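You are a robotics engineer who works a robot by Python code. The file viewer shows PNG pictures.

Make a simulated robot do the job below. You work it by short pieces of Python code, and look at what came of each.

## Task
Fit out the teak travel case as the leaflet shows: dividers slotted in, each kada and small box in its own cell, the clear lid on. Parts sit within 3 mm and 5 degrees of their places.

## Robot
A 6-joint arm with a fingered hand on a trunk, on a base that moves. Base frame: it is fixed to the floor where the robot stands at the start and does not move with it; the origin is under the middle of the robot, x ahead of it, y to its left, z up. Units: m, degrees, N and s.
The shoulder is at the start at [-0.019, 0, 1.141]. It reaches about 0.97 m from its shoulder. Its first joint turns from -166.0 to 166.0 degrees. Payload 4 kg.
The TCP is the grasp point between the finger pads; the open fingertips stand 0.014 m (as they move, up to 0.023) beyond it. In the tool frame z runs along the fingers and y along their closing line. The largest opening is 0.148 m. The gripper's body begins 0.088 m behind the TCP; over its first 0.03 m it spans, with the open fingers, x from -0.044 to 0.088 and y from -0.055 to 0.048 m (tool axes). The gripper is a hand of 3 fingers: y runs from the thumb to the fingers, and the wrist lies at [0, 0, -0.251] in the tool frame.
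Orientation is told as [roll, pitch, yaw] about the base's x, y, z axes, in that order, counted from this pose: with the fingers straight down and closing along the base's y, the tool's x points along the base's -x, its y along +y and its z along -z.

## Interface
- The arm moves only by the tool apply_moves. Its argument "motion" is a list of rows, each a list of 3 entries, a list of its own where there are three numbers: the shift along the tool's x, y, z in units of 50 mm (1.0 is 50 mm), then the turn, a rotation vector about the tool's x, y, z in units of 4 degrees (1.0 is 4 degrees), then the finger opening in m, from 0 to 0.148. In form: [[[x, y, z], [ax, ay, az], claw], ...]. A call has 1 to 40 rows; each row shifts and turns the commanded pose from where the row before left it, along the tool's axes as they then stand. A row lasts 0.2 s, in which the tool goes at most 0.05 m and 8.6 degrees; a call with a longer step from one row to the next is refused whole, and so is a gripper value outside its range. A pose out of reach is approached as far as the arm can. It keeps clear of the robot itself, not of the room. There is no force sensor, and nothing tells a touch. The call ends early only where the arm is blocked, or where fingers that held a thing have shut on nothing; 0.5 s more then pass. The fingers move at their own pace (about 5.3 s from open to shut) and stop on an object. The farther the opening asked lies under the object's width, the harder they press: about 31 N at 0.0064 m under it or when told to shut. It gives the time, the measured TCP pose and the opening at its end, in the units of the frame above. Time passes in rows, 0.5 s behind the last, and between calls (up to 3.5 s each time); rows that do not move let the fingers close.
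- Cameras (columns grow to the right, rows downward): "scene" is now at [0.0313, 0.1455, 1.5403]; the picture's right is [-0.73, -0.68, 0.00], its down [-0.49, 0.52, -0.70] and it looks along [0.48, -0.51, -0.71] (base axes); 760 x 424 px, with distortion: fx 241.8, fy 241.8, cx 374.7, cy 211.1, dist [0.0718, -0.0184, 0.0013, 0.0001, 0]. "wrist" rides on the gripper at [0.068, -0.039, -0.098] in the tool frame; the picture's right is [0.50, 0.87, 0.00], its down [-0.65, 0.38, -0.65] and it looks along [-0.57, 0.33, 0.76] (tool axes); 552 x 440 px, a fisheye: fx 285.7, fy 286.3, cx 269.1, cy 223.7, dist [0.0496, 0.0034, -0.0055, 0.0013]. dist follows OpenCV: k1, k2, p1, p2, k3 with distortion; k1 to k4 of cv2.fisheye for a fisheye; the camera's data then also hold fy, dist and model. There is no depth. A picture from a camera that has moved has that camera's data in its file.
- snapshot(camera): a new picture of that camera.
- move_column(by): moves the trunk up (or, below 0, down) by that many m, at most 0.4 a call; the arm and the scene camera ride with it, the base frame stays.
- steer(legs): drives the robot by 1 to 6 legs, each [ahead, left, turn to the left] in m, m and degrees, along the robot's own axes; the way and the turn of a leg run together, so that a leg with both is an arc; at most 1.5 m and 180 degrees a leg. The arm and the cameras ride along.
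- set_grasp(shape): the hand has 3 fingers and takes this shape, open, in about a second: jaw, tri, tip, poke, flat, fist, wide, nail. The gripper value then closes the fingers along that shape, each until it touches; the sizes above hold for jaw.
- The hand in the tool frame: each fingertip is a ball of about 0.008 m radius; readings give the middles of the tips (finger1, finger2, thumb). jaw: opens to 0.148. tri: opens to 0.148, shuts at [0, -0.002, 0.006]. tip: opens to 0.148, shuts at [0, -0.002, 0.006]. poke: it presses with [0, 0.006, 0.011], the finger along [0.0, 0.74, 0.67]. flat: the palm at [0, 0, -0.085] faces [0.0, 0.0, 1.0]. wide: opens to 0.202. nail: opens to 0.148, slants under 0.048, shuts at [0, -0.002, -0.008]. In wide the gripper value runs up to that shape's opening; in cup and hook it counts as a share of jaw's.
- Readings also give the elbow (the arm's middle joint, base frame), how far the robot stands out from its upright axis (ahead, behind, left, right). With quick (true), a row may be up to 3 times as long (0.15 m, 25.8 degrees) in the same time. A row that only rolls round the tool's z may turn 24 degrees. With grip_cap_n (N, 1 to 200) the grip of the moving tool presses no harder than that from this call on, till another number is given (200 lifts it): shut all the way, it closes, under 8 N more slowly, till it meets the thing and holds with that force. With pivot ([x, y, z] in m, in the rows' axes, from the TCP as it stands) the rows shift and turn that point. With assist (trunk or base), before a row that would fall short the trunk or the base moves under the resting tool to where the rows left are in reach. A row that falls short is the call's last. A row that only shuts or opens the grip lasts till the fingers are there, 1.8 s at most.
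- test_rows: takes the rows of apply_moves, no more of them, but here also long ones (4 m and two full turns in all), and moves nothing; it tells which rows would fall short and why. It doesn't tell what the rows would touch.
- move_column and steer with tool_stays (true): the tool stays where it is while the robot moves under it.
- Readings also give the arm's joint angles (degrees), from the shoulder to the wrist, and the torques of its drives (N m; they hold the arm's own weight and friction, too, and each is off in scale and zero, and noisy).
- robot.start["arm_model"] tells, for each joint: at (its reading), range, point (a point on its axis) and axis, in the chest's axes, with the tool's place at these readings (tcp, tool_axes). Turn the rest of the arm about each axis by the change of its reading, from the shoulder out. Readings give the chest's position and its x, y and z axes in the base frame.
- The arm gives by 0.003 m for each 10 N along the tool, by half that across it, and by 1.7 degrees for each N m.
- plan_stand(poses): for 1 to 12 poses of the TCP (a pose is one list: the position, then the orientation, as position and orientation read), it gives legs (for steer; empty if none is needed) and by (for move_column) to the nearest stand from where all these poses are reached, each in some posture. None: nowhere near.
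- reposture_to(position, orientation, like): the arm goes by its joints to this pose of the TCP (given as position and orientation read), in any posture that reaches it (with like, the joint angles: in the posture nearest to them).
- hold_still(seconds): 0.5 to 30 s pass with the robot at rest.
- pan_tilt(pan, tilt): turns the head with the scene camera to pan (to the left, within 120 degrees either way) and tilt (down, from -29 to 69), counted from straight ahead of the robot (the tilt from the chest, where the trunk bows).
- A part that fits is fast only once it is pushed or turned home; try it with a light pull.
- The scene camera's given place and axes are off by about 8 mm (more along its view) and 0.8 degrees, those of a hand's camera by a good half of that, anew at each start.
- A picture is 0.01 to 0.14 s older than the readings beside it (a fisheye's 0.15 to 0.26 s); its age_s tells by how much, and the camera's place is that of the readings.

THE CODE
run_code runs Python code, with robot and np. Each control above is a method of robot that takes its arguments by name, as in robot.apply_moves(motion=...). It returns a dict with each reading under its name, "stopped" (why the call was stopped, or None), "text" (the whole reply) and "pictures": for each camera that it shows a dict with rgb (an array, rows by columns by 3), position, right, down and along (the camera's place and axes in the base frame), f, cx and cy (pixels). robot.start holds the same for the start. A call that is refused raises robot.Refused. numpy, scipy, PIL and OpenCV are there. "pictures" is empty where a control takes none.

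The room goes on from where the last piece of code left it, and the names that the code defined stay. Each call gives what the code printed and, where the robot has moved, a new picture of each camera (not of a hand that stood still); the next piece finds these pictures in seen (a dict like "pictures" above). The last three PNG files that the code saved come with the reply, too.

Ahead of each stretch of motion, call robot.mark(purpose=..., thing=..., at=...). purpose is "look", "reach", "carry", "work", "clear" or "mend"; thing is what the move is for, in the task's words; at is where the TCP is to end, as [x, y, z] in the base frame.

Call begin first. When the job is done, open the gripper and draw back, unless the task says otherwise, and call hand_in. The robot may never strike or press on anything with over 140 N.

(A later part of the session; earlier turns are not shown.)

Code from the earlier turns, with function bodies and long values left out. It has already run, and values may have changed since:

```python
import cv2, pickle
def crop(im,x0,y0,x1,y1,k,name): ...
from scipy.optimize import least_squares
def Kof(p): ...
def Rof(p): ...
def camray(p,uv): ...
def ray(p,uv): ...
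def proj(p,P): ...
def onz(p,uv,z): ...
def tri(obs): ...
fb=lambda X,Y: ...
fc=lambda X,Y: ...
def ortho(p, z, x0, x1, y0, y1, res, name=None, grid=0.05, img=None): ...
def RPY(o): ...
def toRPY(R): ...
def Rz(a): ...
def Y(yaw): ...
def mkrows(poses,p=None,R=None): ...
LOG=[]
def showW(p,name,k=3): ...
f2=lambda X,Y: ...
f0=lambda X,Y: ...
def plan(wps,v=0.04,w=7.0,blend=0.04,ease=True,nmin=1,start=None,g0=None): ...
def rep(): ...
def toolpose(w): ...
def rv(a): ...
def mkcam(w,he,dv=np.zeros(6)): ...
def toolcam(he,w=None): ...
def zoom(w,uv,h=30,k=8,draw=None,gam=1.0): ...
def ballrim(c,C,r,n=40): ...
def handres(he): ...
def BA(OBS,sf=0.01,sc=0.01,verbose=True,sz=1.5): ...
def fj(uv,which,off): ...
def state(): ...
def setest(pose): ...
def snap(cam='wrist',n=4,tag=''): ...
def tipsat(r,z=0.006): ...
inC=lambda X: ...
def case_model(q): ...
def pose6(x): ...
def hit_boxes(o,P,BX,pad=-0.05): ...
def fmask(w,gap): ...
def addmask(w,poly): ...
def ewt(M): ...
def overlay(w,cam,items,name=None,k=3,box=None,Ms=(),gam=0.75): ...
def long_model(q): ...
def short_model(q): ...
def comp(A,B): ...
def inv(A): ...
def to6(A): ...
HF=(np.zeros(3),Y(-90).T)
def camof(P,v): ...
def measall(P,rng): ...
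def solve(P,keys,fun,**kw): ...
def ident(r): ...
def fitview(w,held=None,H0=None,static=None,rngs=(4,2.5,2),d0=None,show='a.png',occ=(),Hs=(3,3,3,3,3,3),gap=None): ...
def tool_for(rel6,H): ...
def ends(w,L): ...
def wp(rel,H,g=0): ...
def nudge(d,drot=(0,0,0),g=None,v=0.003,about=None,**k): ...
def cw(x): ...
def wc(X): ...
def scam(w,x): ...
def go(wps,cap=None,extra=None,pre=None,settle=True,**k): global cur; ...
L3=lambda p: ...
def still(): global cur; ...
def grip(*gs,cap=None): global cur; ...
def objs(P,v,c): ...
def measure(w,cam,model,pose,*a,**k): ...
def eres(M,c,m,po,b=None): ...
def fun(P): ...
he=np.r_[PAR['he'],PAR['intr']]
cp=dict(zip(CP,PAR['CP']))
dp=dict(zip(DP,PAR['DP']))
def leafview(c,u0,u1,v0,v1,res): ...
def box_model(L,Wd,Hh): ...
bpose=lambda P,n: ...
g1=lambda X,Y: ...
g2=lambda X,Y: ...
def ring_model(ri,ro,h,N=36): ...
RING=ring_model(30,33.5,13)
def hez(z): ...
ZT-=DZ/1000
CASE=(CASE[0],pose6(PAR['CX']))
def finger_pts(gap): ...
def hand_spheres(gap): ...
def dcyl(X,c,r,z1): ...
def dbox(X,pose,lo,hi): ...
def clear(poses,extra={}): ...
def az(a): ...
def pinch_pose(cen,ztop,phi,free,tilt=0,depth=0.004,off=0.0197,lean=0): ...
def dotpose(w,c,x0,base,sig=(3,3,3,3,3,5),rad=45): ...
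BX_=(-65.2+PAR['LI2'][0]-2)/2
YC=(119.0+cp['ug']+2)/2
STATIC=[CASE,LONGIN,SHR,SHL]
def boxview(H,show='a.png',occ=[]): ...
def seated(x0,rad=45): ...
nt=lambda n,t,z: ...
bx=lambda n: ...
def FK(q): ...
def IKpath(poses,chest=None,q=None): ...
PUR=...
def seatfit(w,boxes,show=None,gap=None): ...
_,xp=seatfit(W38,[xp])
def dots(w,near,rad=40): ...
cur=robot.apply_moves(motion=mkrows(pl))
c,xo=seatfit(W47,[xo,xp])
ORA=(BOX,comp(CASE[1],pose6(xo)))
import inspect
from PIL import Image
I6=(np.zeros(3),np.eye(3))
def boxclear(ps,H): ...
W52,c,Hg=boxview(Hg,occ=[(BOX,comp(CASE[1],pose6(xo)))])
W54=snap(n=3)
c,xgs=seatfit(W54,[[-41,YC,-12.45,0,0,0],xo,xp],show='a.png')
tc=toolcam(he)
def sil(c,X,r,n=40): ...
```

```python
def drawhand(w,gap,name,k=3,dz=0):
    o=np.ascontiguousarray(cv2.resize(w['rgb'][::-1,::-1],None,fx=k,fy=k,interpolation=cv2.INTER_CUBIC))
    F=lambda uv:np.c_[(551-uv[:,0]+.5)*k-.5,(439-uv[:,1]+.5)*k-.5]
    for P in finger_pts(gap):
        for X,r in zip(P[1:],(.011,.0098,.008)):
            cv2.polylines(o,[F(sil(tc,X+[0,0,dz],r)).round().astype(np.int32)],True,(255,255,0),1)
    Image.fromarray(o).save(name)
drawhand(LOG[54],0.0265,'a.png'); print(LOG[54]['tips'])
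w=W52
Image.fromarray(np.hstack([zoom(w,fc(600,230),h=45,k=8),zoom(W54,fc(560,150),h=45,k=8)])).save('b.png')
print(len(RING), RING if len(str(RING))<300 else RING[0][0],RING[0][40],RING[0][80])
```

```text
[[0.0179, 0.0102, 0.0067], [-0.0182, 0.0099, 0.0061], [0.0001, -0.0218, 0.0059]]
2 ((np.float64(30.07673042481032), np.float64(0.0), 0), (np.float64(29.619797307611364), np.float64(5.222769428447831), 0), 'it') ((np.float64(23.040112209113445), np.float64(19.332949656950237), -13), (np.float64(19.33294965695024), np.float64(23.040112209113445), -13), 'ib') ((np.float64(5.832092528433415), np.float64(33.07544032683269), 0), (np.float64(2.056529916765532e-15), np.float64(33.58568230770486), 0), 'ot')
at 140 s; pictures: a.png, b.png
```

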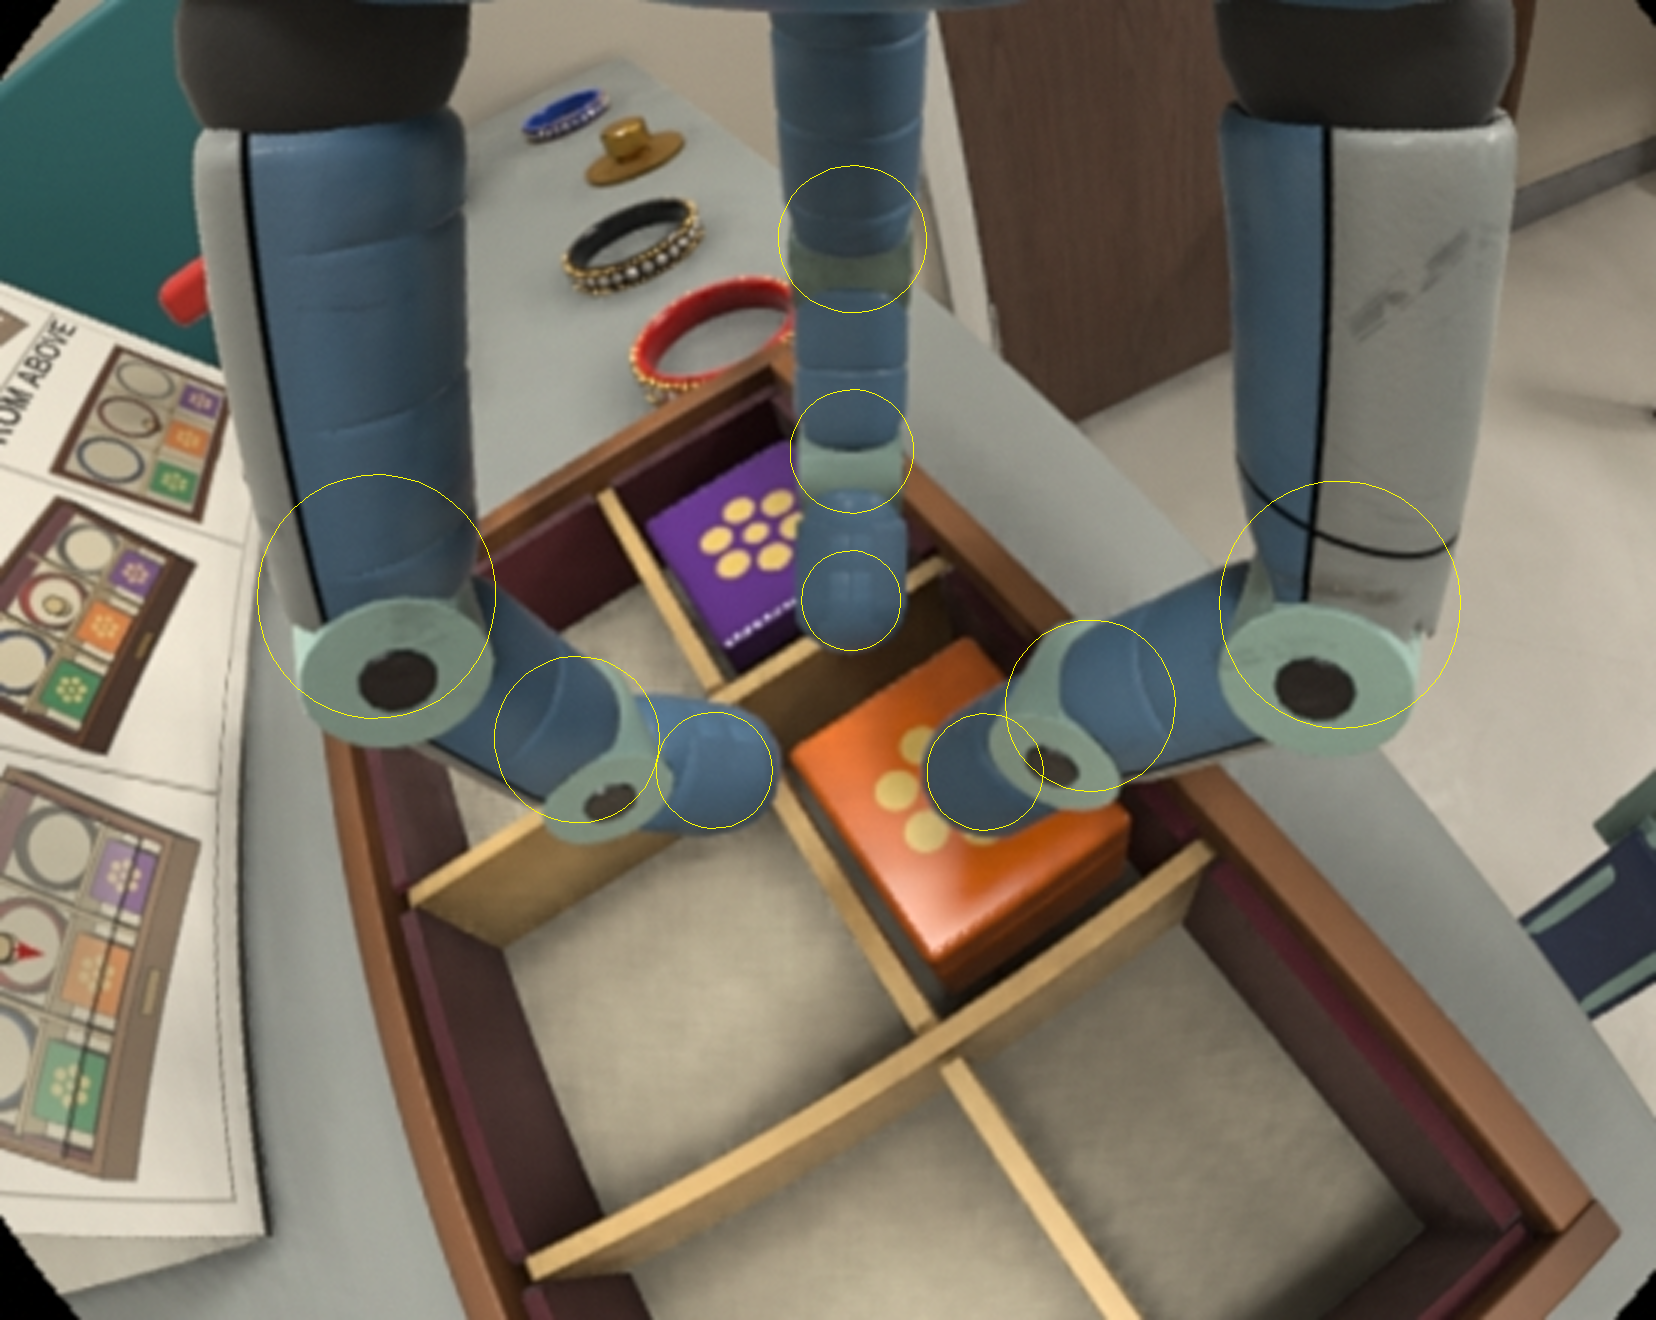

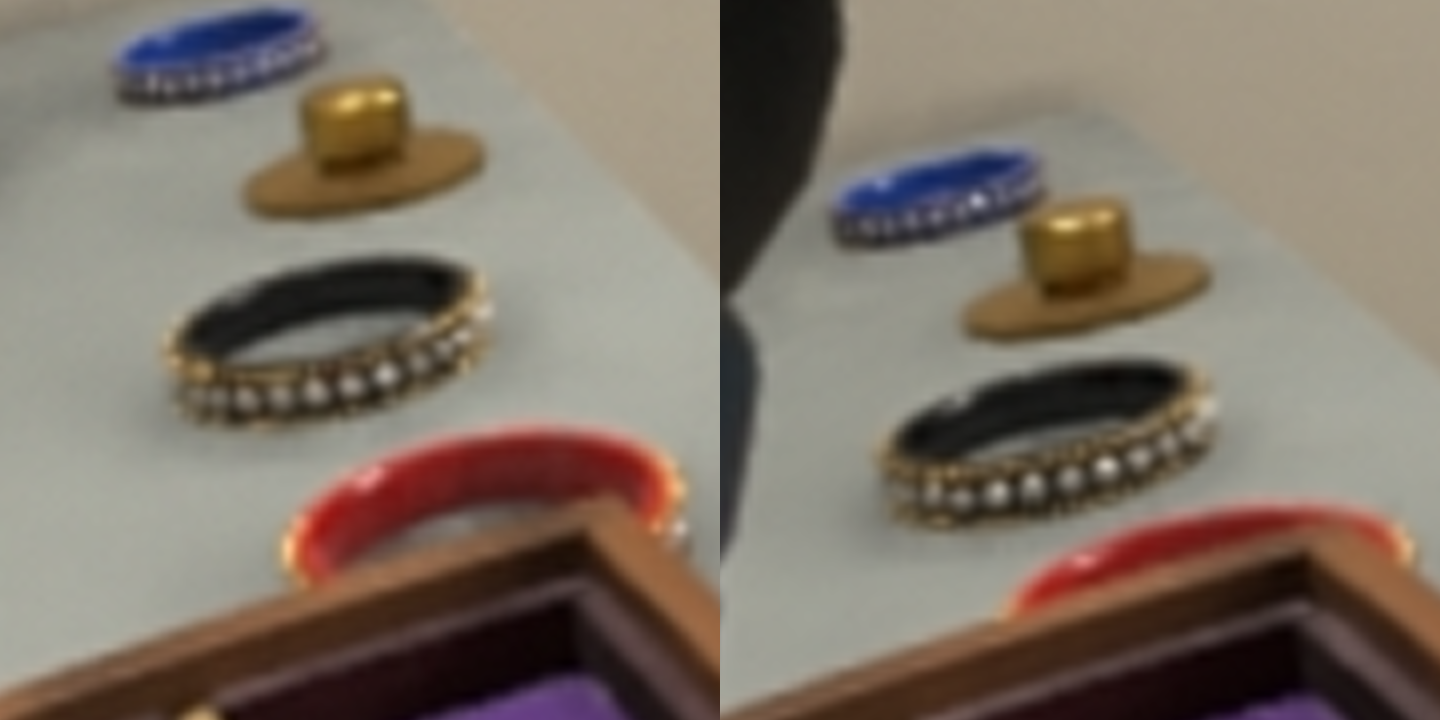

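```python
from scipy.optimize import fsolve, brentq
XR=26.8; RI=29.5
def caps(gap,n=25,rt=.0085):
    S=[];r=[]
    for F in finger_pts(gap):
        for i,(r0,r1) in enumerate(((.012,.011),(.011,.0095),(.009,rt))):
            t=np.linspace(0,1,n)[:,None]; S.append(F[i]*(1-t)+F[i+1]*t); r.append((r0*(1-t)+r1*t)[:,0])
    return np.array(S).reshape(3,-1,3),np.array(r).reshape(3,-1)
def Rlean(yaw,lean): return rv(lean*az(yaw))@Y(yaw)     # wrist toward the thumb (yaw-90)
print((Rlean(0,10)@[0,0,-1]).round(3), az(-90))
def ringgrip(lean,hf,ri=RI):
    """ring top centre relative to TCP (world axes, yaw 0) and gap; hf: finger tip centres above ring top (mm)"""
    R=Rlean(0,lean)
    def cen(x):
        z=(R@finger_pts(x[0]/1000)[0][3])[2]-hf/1000; return np.array([0,x[1]/1000,z])
    def f(x):
        S,r=caps(x[0]/1000,60); X=S@R.T-cen(x); rho=np.hypot(X[...,0],X[...,1])
        dz=np.maximum(X[...,2],0); dr=ri/1000-rho
        d=np.hypot(dr,dz)-r
        return d[:,120:].min(1)[[0,2]]*1000
    x=fsolve(f,[24,0]); return cen(x),x[0]/1000
WALLS=[([-15.6,-122,-41],[-11.6,122,-8]),([-68,38.35,-41],[68,42.3,-8]),([-68,-42.3,-41],[68,-38.35,-8]),([65.2,-131,-41],[77,131,-6.5]),([69.5,-131,-41],[77.2,131,0]),([-77,119,-41],[77,131,-6.5]),([-77,123.4,-41],[77,131,0]),([-77,-131,-41],[77,-119,-6.5]),([-77,-131,-41],[77,-123.4,0]),([-77.2,-131,-41],[-69.5,131,0]),([-77,-131,-41],[-65.2,131,-6.5]),([-77,-131,-48],[77,131,-41])]
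def dcase(Xc):
    d=[]
    for lo,hi in WALLS:
        q=np.maximum(np.array(lo)-Xc,Xc-np.array(hi)); d.append(np.linalg.norm(np.maximum(q,0),axis=-1)+np.minimum(q.max(-1),0))
    return np.min(d,0)
def handcase(p,R,g):
    S,r=caps(g); X=((S@R.T+p)-CASE[1][0])@CASE[1][1]*1000; return (dcase(X)-r*1000).min(1)
def depth(yc,yaw,lean,hf):
    o,g=ringgrip(lean,hf); R=Rlean(yaw,lean); o=rv([0,0,yaw])@o
    for z in np.arange(0,-28,-.5):
        if handcase(cw([XR,yc,z])-o,R,g).min()<0: break
    return z
for lean,hf in((0,0),(0,3),(6,3),(10,3),(10,4.5)):
    o,g=ringgrip(lean,hf); print('lean',lean,'hf',hf,(o*1000).round(1),round(g,4))
    ys=np.arange(-221.45,-100,15)
    print('   yaw',ys.round(0))
    for yc in (YC,0,-YC): print('  ',round(yc),[depth(yc,y,lean,hf) for y in ys].__repr__().replace('np.float64',''))
```

```text
[ 0.    -0.174  0.985] [ 0. -1.  0.]
lean 0 hf 0 [ 0.   1.3 -6. ] 0.0206
   yaw [-221. -206. -191. -176. -161. -146. -131. -116. -101.]
   81 [(-18.0), (-18.5), (-20.5), (-16.5), (-15.0), (-17.5), (-18.0), (-18.5), (-20.5)]
   0 [(-18.0), (-18.5), (-20.5), (-16.5), (-15.0), (-17.5), (-18.0), (-18.5), (-22.0)]
   -81 [(-18.0), (-18.5), (-20.5), (-16.5), (-15.0), (-17.5), (-15.0), (-17.0), (-20.5)]
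lean 0 hf 3 [ 0.   0.5 -9. ] 0.0254
   yaw [-221. -206. -191. -176. -161. -146. -131. -116. -101.]
   81 [(-18.0), (-19.5), (-21.0), (-15.5), (-14.0), (-16.0), (-18.0), (-19.0), (-21.0)]
   0 [(-18.0), (-19.5), (-21.0), (-15.5), (-14.0), (-16.0), (-18.0), (-19.0), (-22.5)]
   -81 [(-18.0), (-19.5), (-21.0), (-15.5), (-14.0), (-16.0), (-14.5), (-15.5), (-21.0)]
lean 6 hf 3 [ 0.  -0.5 -7.9] 0.0243
   yaw [-221. -206. -191. -176. -161. -146. -131. -116. -101.]
   81 [(-19.0), (-19.5), (-18.0), (-17.0), (-15.5), (-17.5), (-19.0), (-20.5), (-21.5)]
   0 [(-19.0), (-20.5), (-21.5), (-17.0), (-15.5), (-17.5), (-19.0), (-20.5), (-21.5)]
   -81 [(-19.0), (-20.5), (-21.5), (-17.0), (-15.5), (-17.5), (-15.5), (-17.0), (-21.5)]
lean 10 hf 3 [ 0.  -1.4 -7.2] 0.0232
   yaw [-221. -206. -191. -176. -161. -146. -131. -116. -101.]
   81 [(-20.0), (-16.5), (-15.0), (-16.5), (-16.5), (-19.0), (-20.0), (-20.5), (-19.5)]
   0 [(-20.0), (-20.0), (-19.0), (-18.0), (-16.5), (-19.0), (-20.0), (-20.5), (-19.5)]
   -81 [(-20.0), (-20.5), (-19.5), (-18.0), (-16.5), (-19.0), (-16.5), (-18.0), (-19.5)]
lean 10 hf 4.5 [ 0.  -1.5 -8.6] 0.0254
   yaw [-221. -206. -191. -176. -161. -146. -131. -116. -101.]
   81 [(-20.0), (-17.0), (-16.0), (-17.0), (-17.0), (-19.0), (-20.0), (-21.0), (-20.0)]
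   0 [(-20.0), (-21.0), (-20.0), (-18.0), (-17.0), (-19.0), (-20.0), (-21.0), (-20.0)]
   -81 [(-20.0), (-21.0), (-20.0), (-18.0), (-17.0), (-19.0), (-17.0), (-18.0), (-20.0)]
at 140 s; pictures: none, as the robot has not moved
```

```python
LEAN=9; HFG=3.5; RH=13.5
og,gg=ringgrip(LEAN,HFG); print(og,gg)
def ringwp(P,yaw,g,dz=0): return (np.array(P,float)+[0,0,dz]-rv([0,0,yaw])@og,Rlean(yaw,LEAN),g)
KAD={'red':np.array([0.3695,-0.4705,ZT+RH/1000]),'black':np.array([0.340,-0.589,ZT+RH/1000]),'blue':np.array([0.2455,-0.8675,ZT+RH/1000])}
print({k:wc(v) for k,v in KAD.items()})
setest(c['tool']); p,R=state()
YK=-205
wps=[(p+[0,0,0.022],R,.058),ringwp(cw([-60,-150,24]),YK+10,.02),ringwp(KAD['red'],YK,.014,.055),ringwp(KAD['red'],YK,.014,.022)]
kw=dict(v=[0.012,0.035,0.03,0.018],blend=[0.012,0.03,0.02])
ps=plan(wps,**kw); print(len(ps),clear(ps)); print(IKpath(ps)); print([handcase(*q).min().round(1) for q in ps].__repr__().replace('np.float64',''))
print('tips above table',[( (ringwp(KAD['red'],YK,gg)[0]+Rlean(YK,LEAN)@F[3])[2]-ZT).round(4) for F in finger_pts(gg)])
seq=[ringwp(KAD['red'],YK,gg),ringwp(KAD['red'],YK,gg,.06),ringwp(cw([XR,0,22]),YK,gg),ringwp(cw([XR,0,0]),YK,gg),ringwp(cw([XR,0,-20]),YK,gg),ringwp(KAD['black'],YK,gg),ringwp(cw([XR,-YC,-20]),YK,gg)]
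print(IKpath(ps+seq)[-len(seq):]); print(clear(seq))
print(handcase(*seq[0]))
```

```text
[ 0.     -0.0012 -0.0078] 0.024218060089969178
{'red': array([ -79. , -214.6,  -34.4]), 'black': array([ -84.4, -336.6,  -34.5]), 'blue': array([-121.7, -628.4,  -34.6])}
15 {}
[[ 25.  31. 139.  52.   4. -21.]
 [ 25.  30. 139.  41.   5. -10.]
 [ 26.  28. 139.  29.   6.   2.]
 [ 31.  29. 137.  22.   7.   8.]
 [ 35.  30. 135.  17.   7.  14.]
 [ 38.  31. 132.  11.   8.  20.]
 [ 42.  32. 129.   7.   9.  26.]
 [ 45.  34. 126.   3.  11.  31.]
 [ 47.  35. 122.   0.  12.  36.]
 [ 50.  37. 118.  -2.  14.  40.]
 [ 52.  39. 114.  -2.  16.  42.]
 [ 54.  41. 109.  -2.  19.  44.]
 [ 55.  44. 107.  -2.  19.  45.]
 [ 55.  45. 107.  -2.  17.  45.]
 [ 55.  46. 107.  -3.  17.  45.]]
[(1.5), (8.1), (22.8), (23.7), (21.3), (19.8), (19.0), (18.8), (18.4), (14.7), (31.5), (51.3), (46.4), (38.0), (34.1)]
tips above table [np.float64(0.017), np.float64(0.017), np.float64(0.0122)]
[[ 54.  49. 106.  -3.  15.  46.]
 [ 55.  41. 108.  -2.  21.  44.]
 [ 26.  33. 125. -24.  14.  95.]
 [ 26.  36. 125. -29.  12. 101.]
 [ 25.  39. 124. -36.  10. 107.]
 [ 61.  59.  80.   1.  31.  37.]
 [ 34.  43. 115. -18.  14.  81.]]
{'key': (0.0038, 'cam', 5)}
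[91.1394 85.4305 20.2588]
at 140 s; pictures: none, as the robot has not moved
```

```python
robot.mark(purpose='reach',thing='red kada',at=L3(ringwp(KAD['red'],YK,.014)[0]))
wps[1]=ringwp(cw([-60,-150,28]),YK+10,.02)
ok=go(wps,settle=False,**kw)
still()
W55=snap(n=3); c=mkcam(W55,he)
RING=ring_model(RI,33.5,RH)
overlay(W55,c,[(RING,(KAD['red'],np.eye(3)),(0,255,255)),(*CASE,(0,255,0))],'a.png');
```

```text
15 rows stopped: None | t 143.4 pos [0.3677, -0.4692, 0.8022] ori [8.8, -0.1, 155.0] gap 0.0151 
 tips [[0.0114, 0.006, 0.005], [-0.0117, 0.0056, 0.0052], [0.0, -0.0145, 0.0051]] 
 j [54.8, 46.2, 0.0, 106.8, -2.3, 16.8, 44.9] tq [2.27, -18.28, -0.55, -4.58, -0.25, -0.07, 0.3] chest [0.2188, 0.0367, 1.1443]
at 144 s; pictures: scene, wrist, a.png
```

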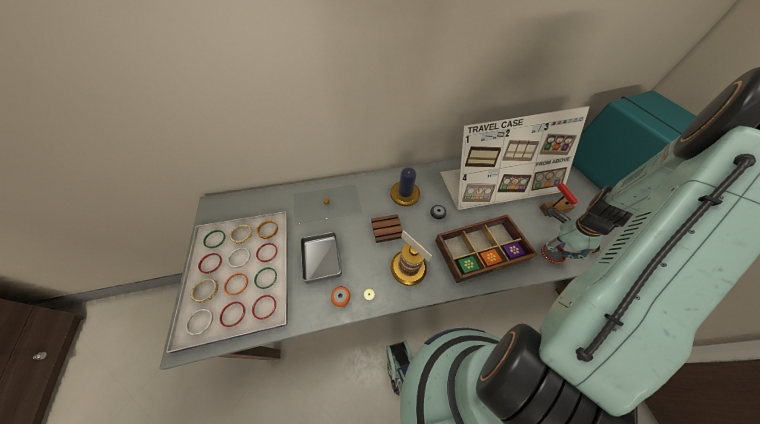

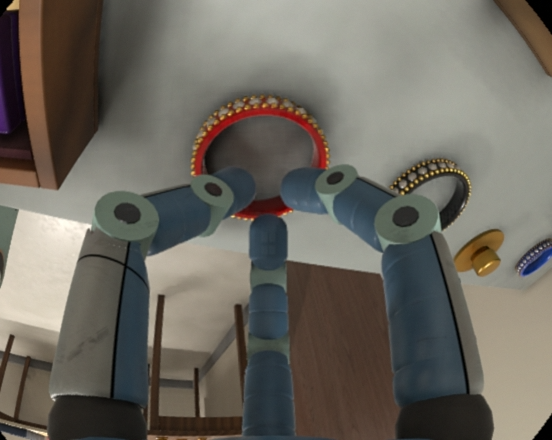

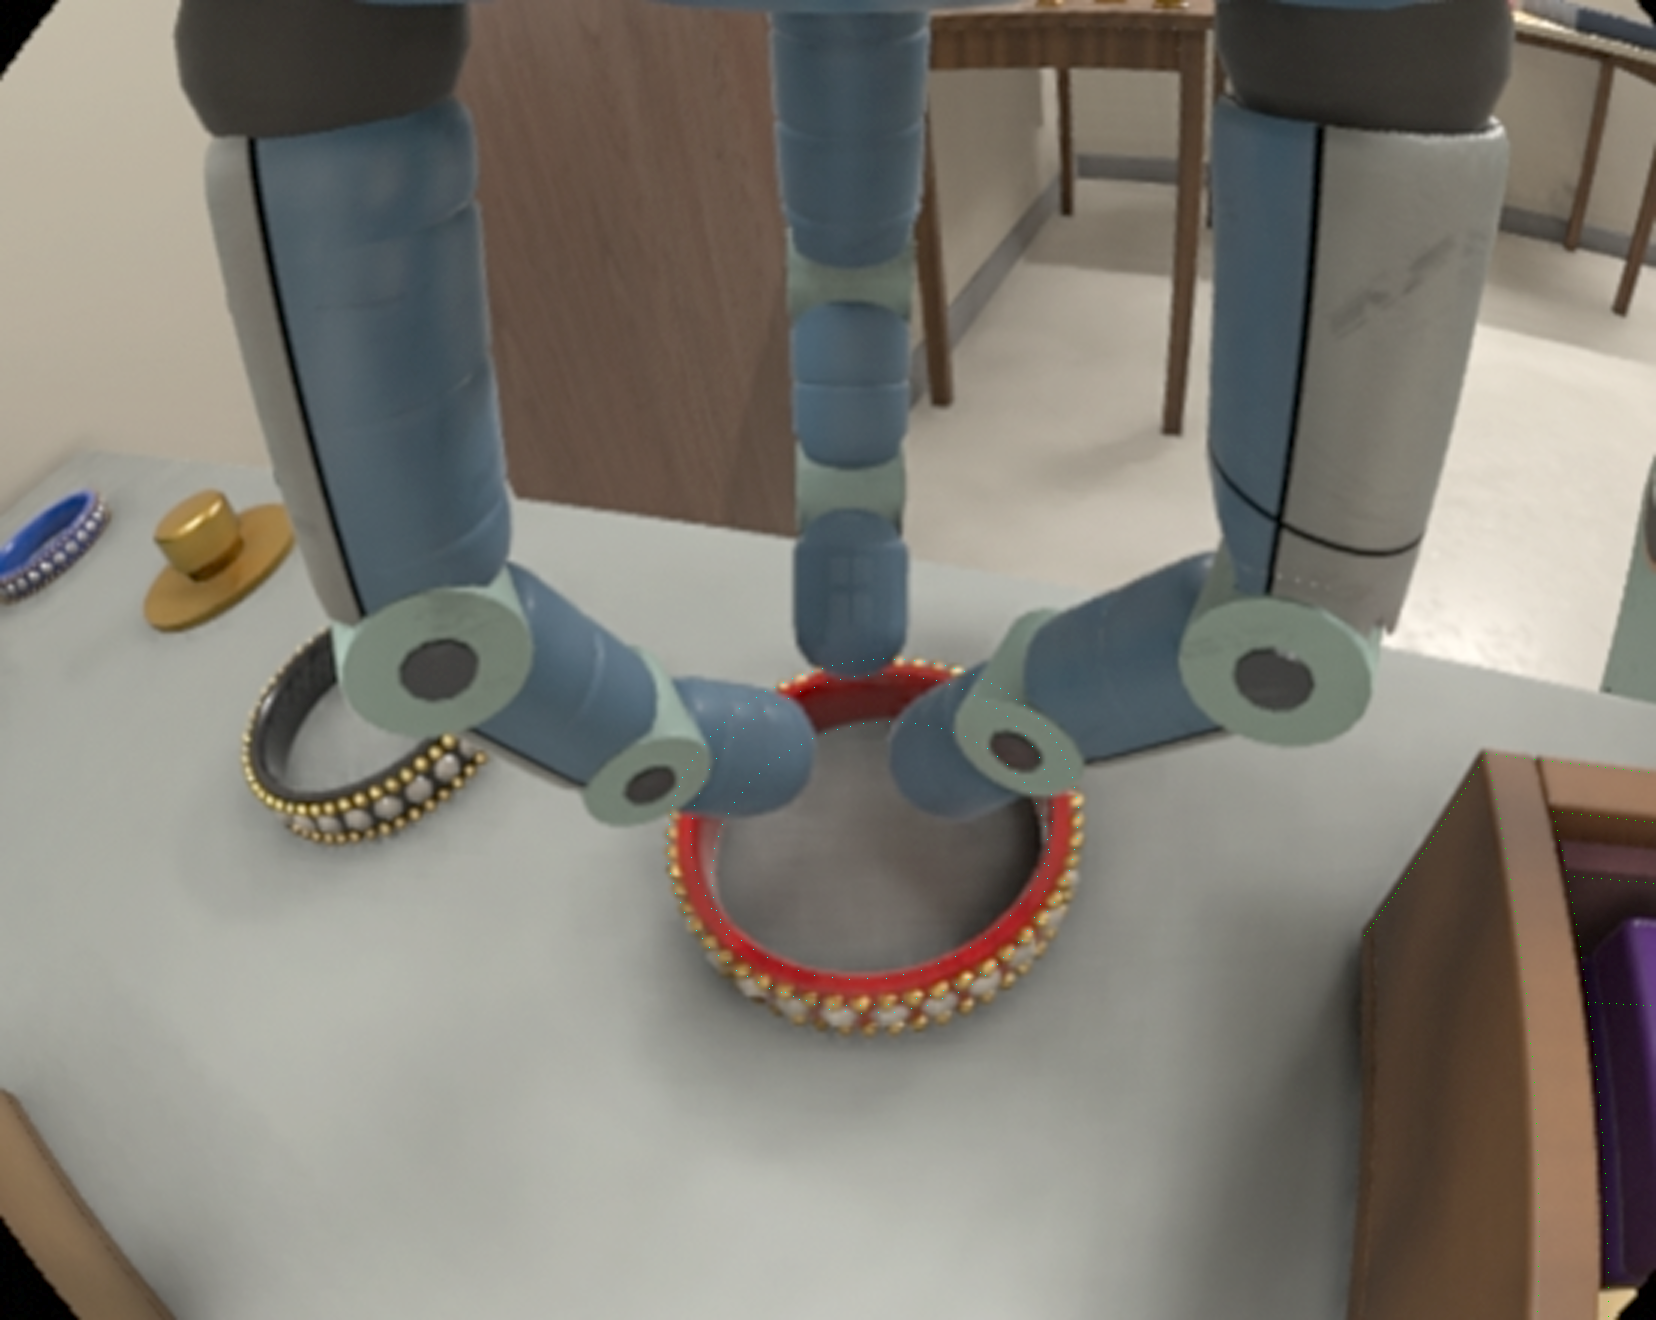

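```python
from scipy import ndimage as ndi
def beads(w,near,rad,sg=1.1,thr=14):
    im=w['rgb'].astype(np.float32); R_,G_,B_=im[...,0],im[...,1],im[...,2]
    y=np.minimum(G_-B_,R_-B_); y=np.maximum(y,0)
    s=ndi.gaussian_filter(y,sg); d=s-ndi.gaussian_filter(y,sg*2.5)
    m=(d==ndi.maximum_filter(d,3))&(s>thr)&(d>3)
    out=[]
    for v,u in zip(*np.nonzero(m)):
        if np.hypot(u-near[0],v-near[1])<rad and 0<u<551 and 0<v<439:
            du=(d[v,u-1]-d[v,u+1])/(2*(d[v,u-1]-2*d[v,u]+d[v,u+1])); dv=(d[v-1,u]-d[v+1,u])/(2*(d[v-1,u]-2*d[v,u]+d[v+1,u]))
            out.append((u+du,v+dv))
    return np.array(out)
uv=proj(c,KAD['red'][None])[0]
B=beads(W55,uv,85); print(len(B))
Image.fromarray(zoom(W55,uv,h=80,k=8,draw=[(B,(0,0,255))],gam=.8)).save('a.png')
o=ortho(c,ZT+0.0125,0.325,0.415,-0.515,-0.425,0.0001,name='b.png',grid=0.01)
```

```text
49
at 144 s; pictures: a.png, b.png
```

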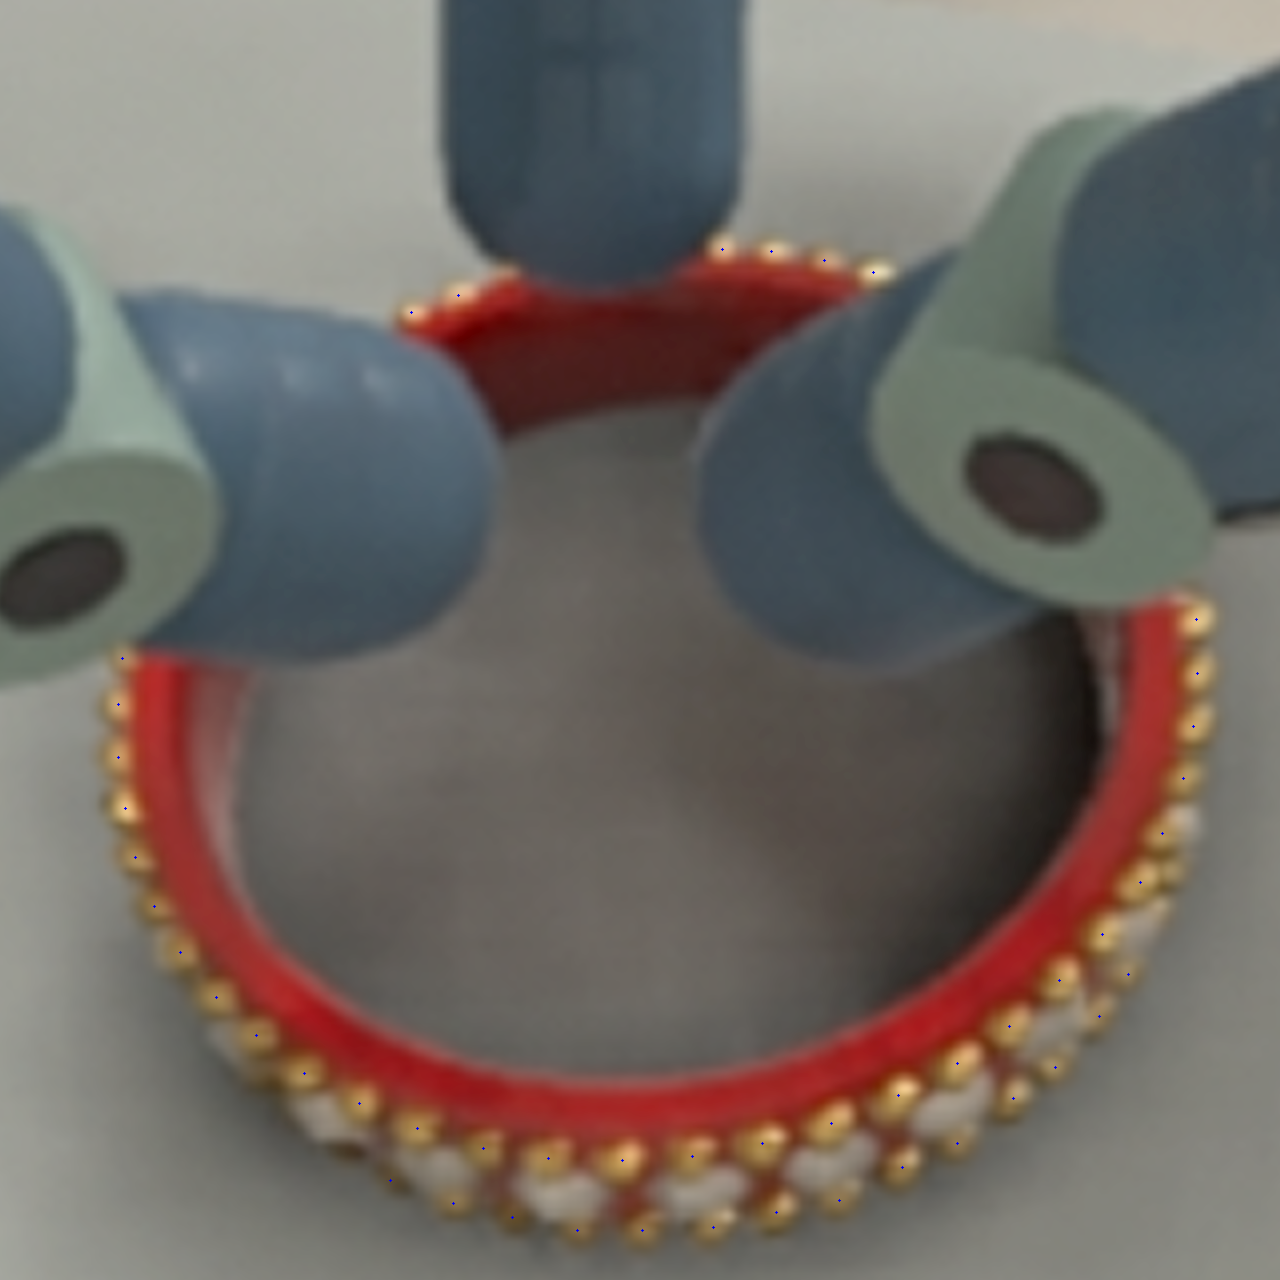

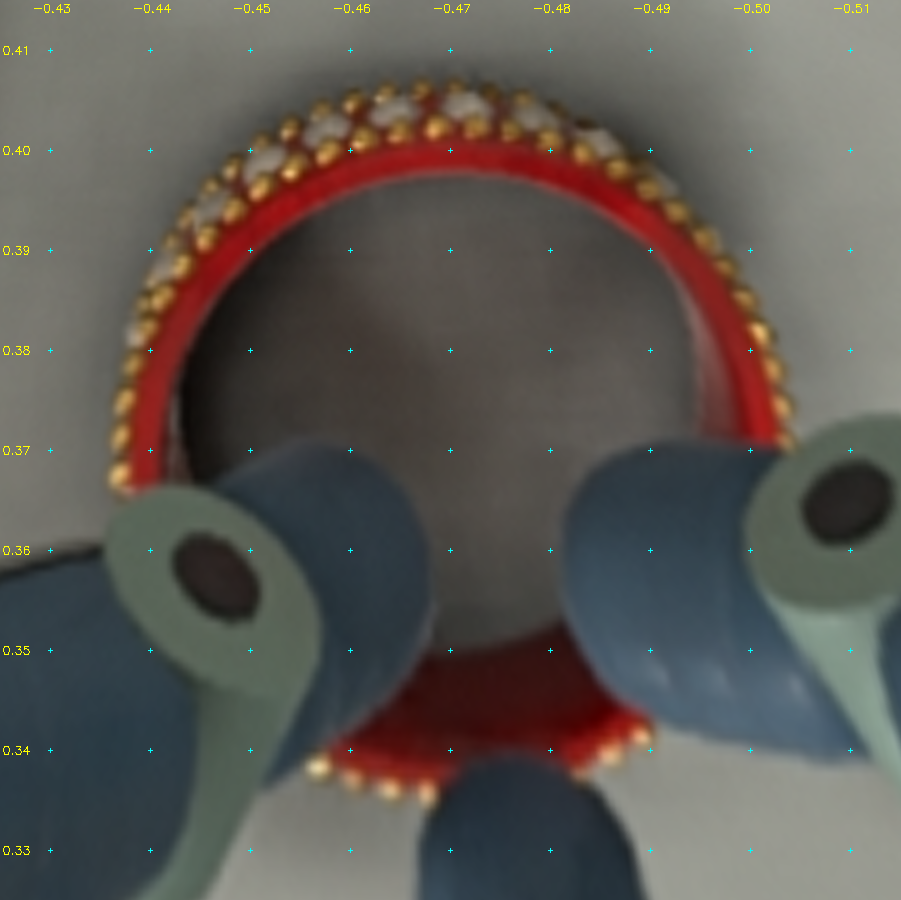

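```python
def beadcoords(c,B,T,z):
    D=ray(c,B); o=(c['position']-T[0])@T[1]*1000; D=D@T[1]; X=o+D*((z-o[2])/D[:,2])[:,None]
    return np.hypot(X[:,0],X[:,1]),np.degrees(np.arctan2(X[:,1],X[:,0]))
def f(x):
    T=(np.array([x[0],x[1],ZT*1000+x[3]+2.8])/1000,np.eye(3))
    a=beadcoords(c,B,T,-1.4)[0]-x[2]; b=beadcoords(c,B,T,-1.4-x[3])[0]-x[2]
    return np.where(abs(a)<abs(b),a,b)
o=least_squares(f,[369,-470.3,33.3,10],loss='soft_l1',f_scale=.15); print(o.x,o.fun.round(2))
x=o.x; T=(np.array([x[0],x[1],ZT*1000+x[3]+2.8])/1000,np.eye(3)); r,a=beadcoords(c,B,T,-1.4); a=np.sort(a[abs(r-x[2])<.8]); print(np.diff(a).round(1))
print([(N,abs(np.exp(1j*N*np.radians(a)).mean()).round(2)) for N in range(50,60)])
```

```text
[ 369.042  -470.3556   33.3455   11.2023] [-0.13  0.1  -0.09 -0.32 -0.01  0.04  0.19  0.42 -0.32 -0.04  0.07 -0.06  0.11  0.06 -0.08  0.03 -0.07  0.   -0.17 -0.09  0.09  0.15 -0.03  0.03
 -0.03  0.14  0.05 -0.1   0.17  0.09 -0.01  0.06  0.13 -0.05 -0.01 -0.2   0.05 -0.15 -0.04 -0.1  -0.05  0.05  0.07  0.13 -0.13  0.04 -0.    0.07
 -0.1 ]
[ 6.1 58.8  6.1  6.7  6.6  6.3  6.3  6.4  6.5  6.1  6.4  6.5  6.2  6.6  6.1  6.8  6.3  6.4  6.5  6.6  6.2  6.1  6.6  6.3  6.7  5.8  6.6  6.2  6.4
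  6.7 64.1  6.3  6.6  6. ]
[(50, np.float64(0.12)), (51, np.float64(0.1)), (52, np.float64(0.16)), (53, np.float64(0.16)), (54, np.float64(0.06)), (55, np.float64(0.27)), (56, np.float64(0.93)), (57, np.float64(0.51)), (58, np.float64(0.14)), (59, np.float64(0.26))]
at 144 s; pictures: none, as the robot has not moved
```

```python
RI=28.7; RH=14.0; RB=33.35
def ringpose(w,c,x0,base,sig=(3,3,3,3,3),rad=None,show=None,B=None,thr=14,sg=1.1):
    x0=np.array(x0,float)[:5]; Tf=lambda x:comp(base,pose6(np.r_[x,0]))
    uv=proj(c,Tf(x0)[0][None])[0]; rad=rad or 286*.046/np.linalg.norm(Tf(x0)[0]-c['position'])+8
    if B is None: B=beads(w,uv,rad,thr=thr,sg=sg)
    def res(x,B):
        T=Tf(x); a=beadcoords(c,B,T,-1.4)[0]-RB; b,an=beadcoords(c,B,T,-12.6); b=b-RB
        o=(c['position']-T[0])@T[1]*1000; vis=o[0]*np.cos(np.radians(an))+o[1]*np.sin(np.radians(an))>RB+5
        return np.where((abs(a)<abs(b))|~vis,a,b)
    x=x0
    for th,fs in((4,8),(1.5,3),(.6,1)):
        Bi=B[abs(res(x,B))<th]
        o=least_squares(lambda x:np.r_[np.arcsinh(res(x,Bi)/.12/fs)*fs,(x-x0)/np.array(sig)],x); x=o.x
    print('beads',len(Bi),'/',len(B),'rms',res(x,Bi).std().round(2),'ring',x.round(2),'+-',np.sqrt(np.diag(np.linalg.inv(o.jac.T@o.jac))).round(2))
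    if show:
        T=Tf(x); t=np.linspace(0,2*np.pi,120); cir=lambda r,z:proj(c,np.c_[r*np.cos(t),r*np.sin(t),z+0*t]/1000@T[1].T+T[0])
        h=int(rad)+8; Image.fromarray(zoom(w,uv,h=h,k=max(3,600//h),draw=[(Bi,(0,0,255)),(cir(RI,0),(0,255,0)),(cir(RI,-RH),(0,255,255))],gam=.8)).save(show)
    return x
xr=ringpose(W55,c,[369,-470.3,ZT*1000+RH,0,0],I6,sig=(3,3,.2,.1,.1))
KAD['red']=xr[:3]/1000
def ringgrip(lean,hf,ri=RI):
    R=Rlean(0,lean)
    def cen(x):
        z=(R@finger_pts(x[0]/1000)[0][3])[2]-hf/1000; return np.array([0,x[1]/1000,z])
    def f(x):
        S,r=caps(x[0]/1000,60); X=S@R.T-cen(x); rho=np.hypot(X[...,0],X[...,1])
        return (np.hypot(ri/1000-rho,np.maximum(X[...,2],0))-r)[:,120:].min(1)[[0,2]]*1000
    x=fsolve(f,[24,0]); return cen(x),x[0]/1000
og,gg=ringgrip(LEAN,3.0); print(og,gg)
setest(c['tool'])
robot.mark(purpose='reach',thing='red kada',at=L3(ringwp(KAD['red'],YK,.014)[0]))
ok=go([ringwp(KAD['red'],YK,.018)],settle=False,v=0.008)
still()
W56=snap(n=3); c=mkcam(W56,he)
x2=ringpose(W56,c,xr,I6,sig=(3,3,2,.1,.1),show='a.png')
print('tips rel ring',[((c['tool'][0]+c['tool'][1]@np.array(t))*1000-x2[:3]).round(1) for t in cur['fingertips']], (c['tool'][0]-ringwp(x2[:3]/1000,YK,0)[0])*1000)
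```

```text
beads 49 / 49 rms 0.13 ring [ 369.04 -470.36  775.07    0.05   -0.02] +- [0.05 0.04 0.1  0.09 0.08]
[ 0.     -0.0011 -0.0074] 0.021936556186742295
3 rows stopped: None | t 144.9 pos [0.3695, -0.4701, 0.7829] ori [8.8, -0.2, 155.0] gap 0.0185 
 tips [[0.015, 0.0081, 0.0061], [-0.013, 0.0081, 0.006], [-0.0005, -0.0175, 0.0057]] 
 j [54.4, 49.0, 0.0, 105.6, -2.9, 15.2, 45.8] tq [2.35, -16.96, -1.08, -4.54, -0.16, -0.2, 0.47] chest [0.2188, 0.0367, 1.1443]
beads 50 / 52 rms 0.16 ring [ 369.13 -469.87  775.68    0.02    0.05] +- [0.06 0.04 0.09 0.07 0.08]
tips rel ring [array([  9.9, -15.1,   2.2]), array([-17.3,  -2.6,   2.1]), array([ 6.5, 14.4, -1.3])] [ 0.538   0.2647 -0.4008]
at 145 s; pictures: scene, wrist, a.png
```

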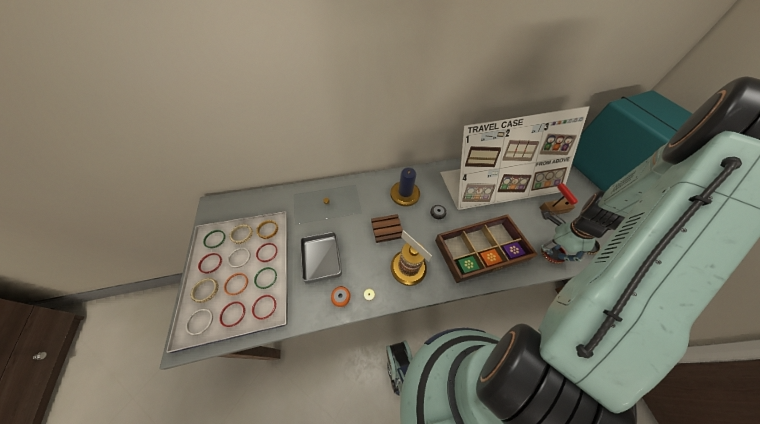

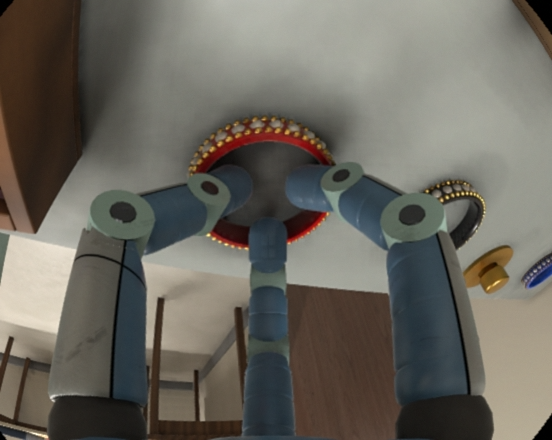

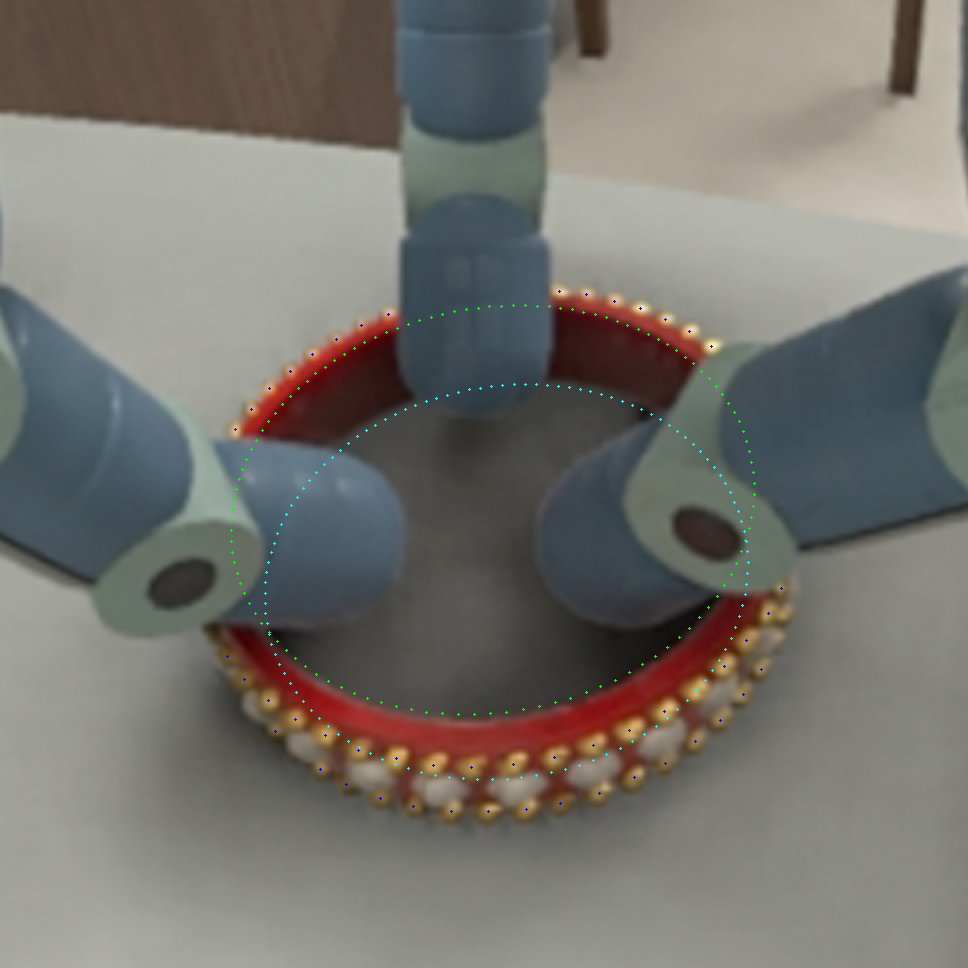

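```python
grip(0.027,0.027)
W57=snap(n=3); c=mkcam(W57,he)
x3=ringpose(W57,c,x2,I6,sig=(3,3,2,2,2),show='a.png')
def pins(w):
    # dark pins on the distal joints of f1 and thumb -> tool (r,z)
    im=w['rgb'].astype(np.float32); out=[]
    g=((im[...,1]>im[...,0]*1.04)&(im[...,1]>im[...,2]*1.0)).astype(np.uint8)
    holes=ndi.binary_fill_holes(cv2.morphologyEx(g,cv2.MORPH_CLOSE,np.ones((3,3),np.uint8)))&(g==0)
    n,lab,st,cen=cv2.connectedComponentsWithStats(holes.astype(np.uint8))
    return [(cen[i].round(1),st[i,4]) for i in range(1,n) if 60<st[i,4]<700 and 150<cen[i][1]<230]
for w in (W55,W56,W57,LOG[53],LOG[54],LOG[52],LOG[30],LOG[6]): print(round(-w['tips'][2][1],4),sorted([tuple(a[0].tolist()) for a in pins(w)]))
```

```text
stopped: None | t 146.1 pos [0.3696, -0.4702, 0.7832] ori [8.9, -0.1, 155.0] gap 0.0272 
 tips [[0.0181, 0.0101, 0.0057], [-0.0178, 0.0106, 0.006], [0.0004, -0.0214, 0.0067]] 
 j [54.4, 48.9, 0.0, 105.6, -2.8, 15.2, 45.7] tq [1.79, -17.83, -1.36, -4.33, -0.14, -0.16, 0.26] chest [0.2188, 0.0368, 1.1443]
beads 51 / 52 rms 0.14 ring [ 369.15 -469.37  775.32   -0.15    0.41] +- [0.09 0.05 0.14 0.12 0.17]
0.016 [(126.8, 213.1), (213.4, 188.5), (334.4, 177.6), (405.1, 216.1)]
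0.0175 [(122.5, 211.9), (210.0, 186.9), (340.3, 175.2), (411.4, 214.4)]
0.0214 [(112.0, 209.6), (201.0, 184.0), (350.6, 170.9), (422.2, 212.0)]
0.0218 [(112.0, 209.1), (199.3, 182.6), (347.8, 171.7), (418.7, 212.3)]
0.0218 [(113.4, 209.5), (201.2, 183.7), (347.8, 171.7), (418.8, 212.3)]
0.0181 [(117.3, 210.2), (206.2, 187.0), (347.8, 171.6), (418.6, 212.4)]
0.021 [(113.8, 209.9), (201.9, 185.1), (347.2, 172.5), (417.3, 213.5)]
0.0281 [(96.6, 206.9), (187.9, 180.0), (360.2, 168.2), (433.7, 210.0)]
at 146 s; pictures: scene, wrist, a.png
```

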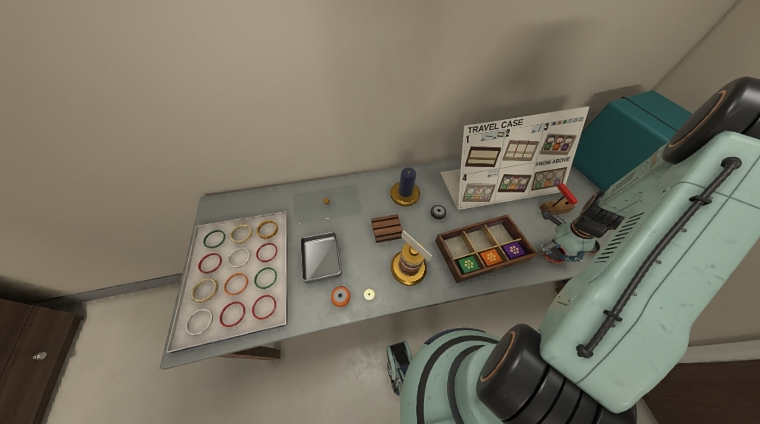

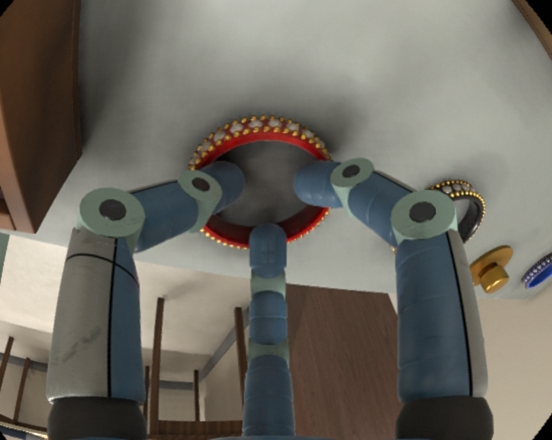

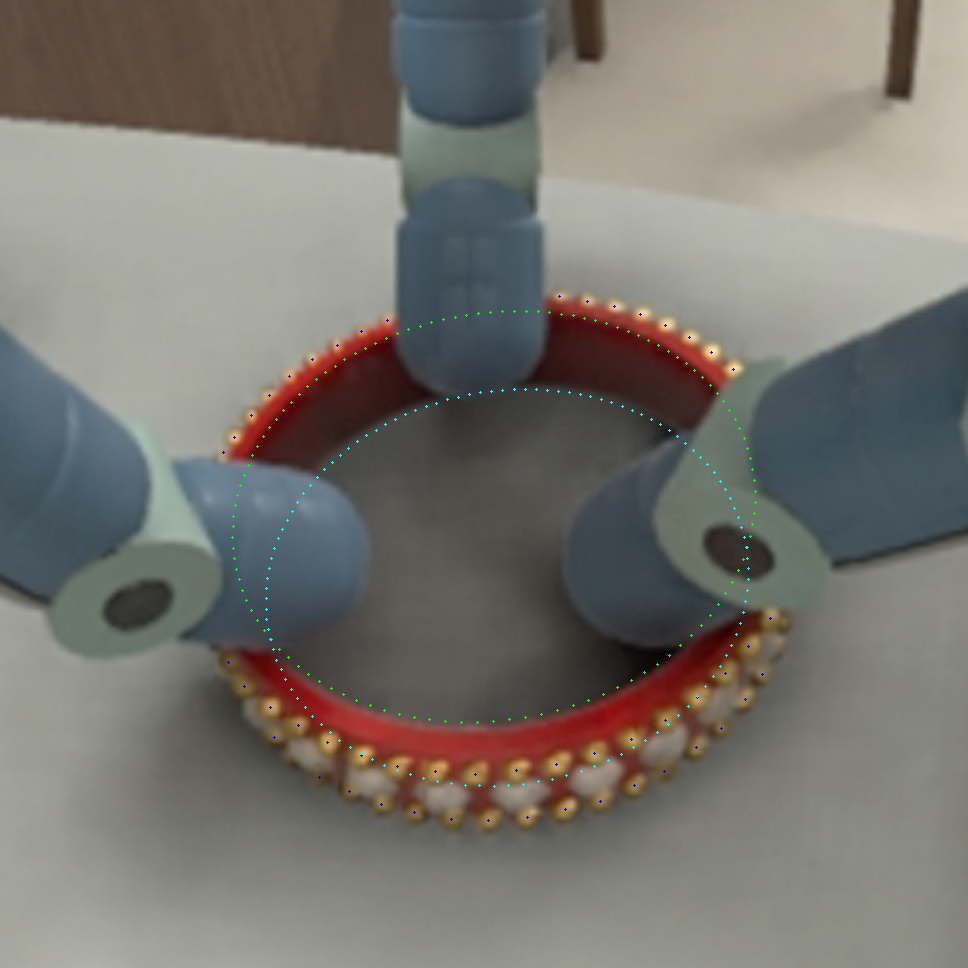

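```python
grip(0.031,0.031)
W58=snap(n=3); c=mkcam(W58,he)
x4=ringpose(W58,c,x3,I6,sig=(3,3,2,2,2),show='a.png')
for w in (W56,W57,W58): print(round(-w['tips'][2][1],4),sorted([tuple(a[0].tolist()) for a in pins(w)]))
def ringH(w,H0=None,**k):
    # ring top centre in a hand frame that is level when the hand leans as planned
    return ringpose(w,tc,[0,0,0,0,0] if H0 is None else H0,RF,**k)
RF=comp(inv((np.zeros(3),Rlean(0,LEAN))),(og,np.eye(3)))
for w in (W56,W57,W58): Hr=ringH(w)
```

```text
stopped: None | t 147.0 pos [0.37, -0.4718, 0.7829] ori [8.9, -0.1, 155.0] gap 0.0312 
 tips [[0.019, 0.0117, 0.0049], [-0.019, 0.0119, 0.0064], [0.0, -0.023, 0.0056]] 
 j [54.4, 48.8, 0.0, 105.6, -2.8, 15.2, 45.7] tq [2.43, -17.13, -1.55, -4.14, -0.23, -0.06, 0.24] chest [0.2187, 0.0368, 1.1443]
beads 48 / 49 rms 0.14 ring [ 370.39 -469.45  774.78   -0.07    0.44] +- [0.08 0.05 0.14 0.12 0.17]
0.0175 [(122.5, 211.9), (210.0, 186.9), (340.3, 175.2), (411.4, 214.4)]
0.0214 [(112.0, 209.6), (201.0, 184.0), (350.6, 170.9), (422.2, 212.0)]
0.023 [(105.0, 208.2), (195.4, 182.2), (354.3, 170.6), (426.6, 211.4)]
beads 50 / 52 rms 0.16 ring [ 0.46  0.56  0.19  0.21 -0.16] +- [0.07 0.07 0.14 0.12 0.15]
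beads 51 / 52 rms 0.14 ring [ 0.58 -0.03 -0.07  0.36 -0.21] +- [0.08 0.07 0.14 0.13 0.15]
beads 48 / 49 rms 0.14 ring [ 0.1  -1.24 -0.71  0.35 -0.3 ] +- [0.07 0.07 0.14 0.13 0.16]
at 147 s; pictures: scene, wrist, a.png
```

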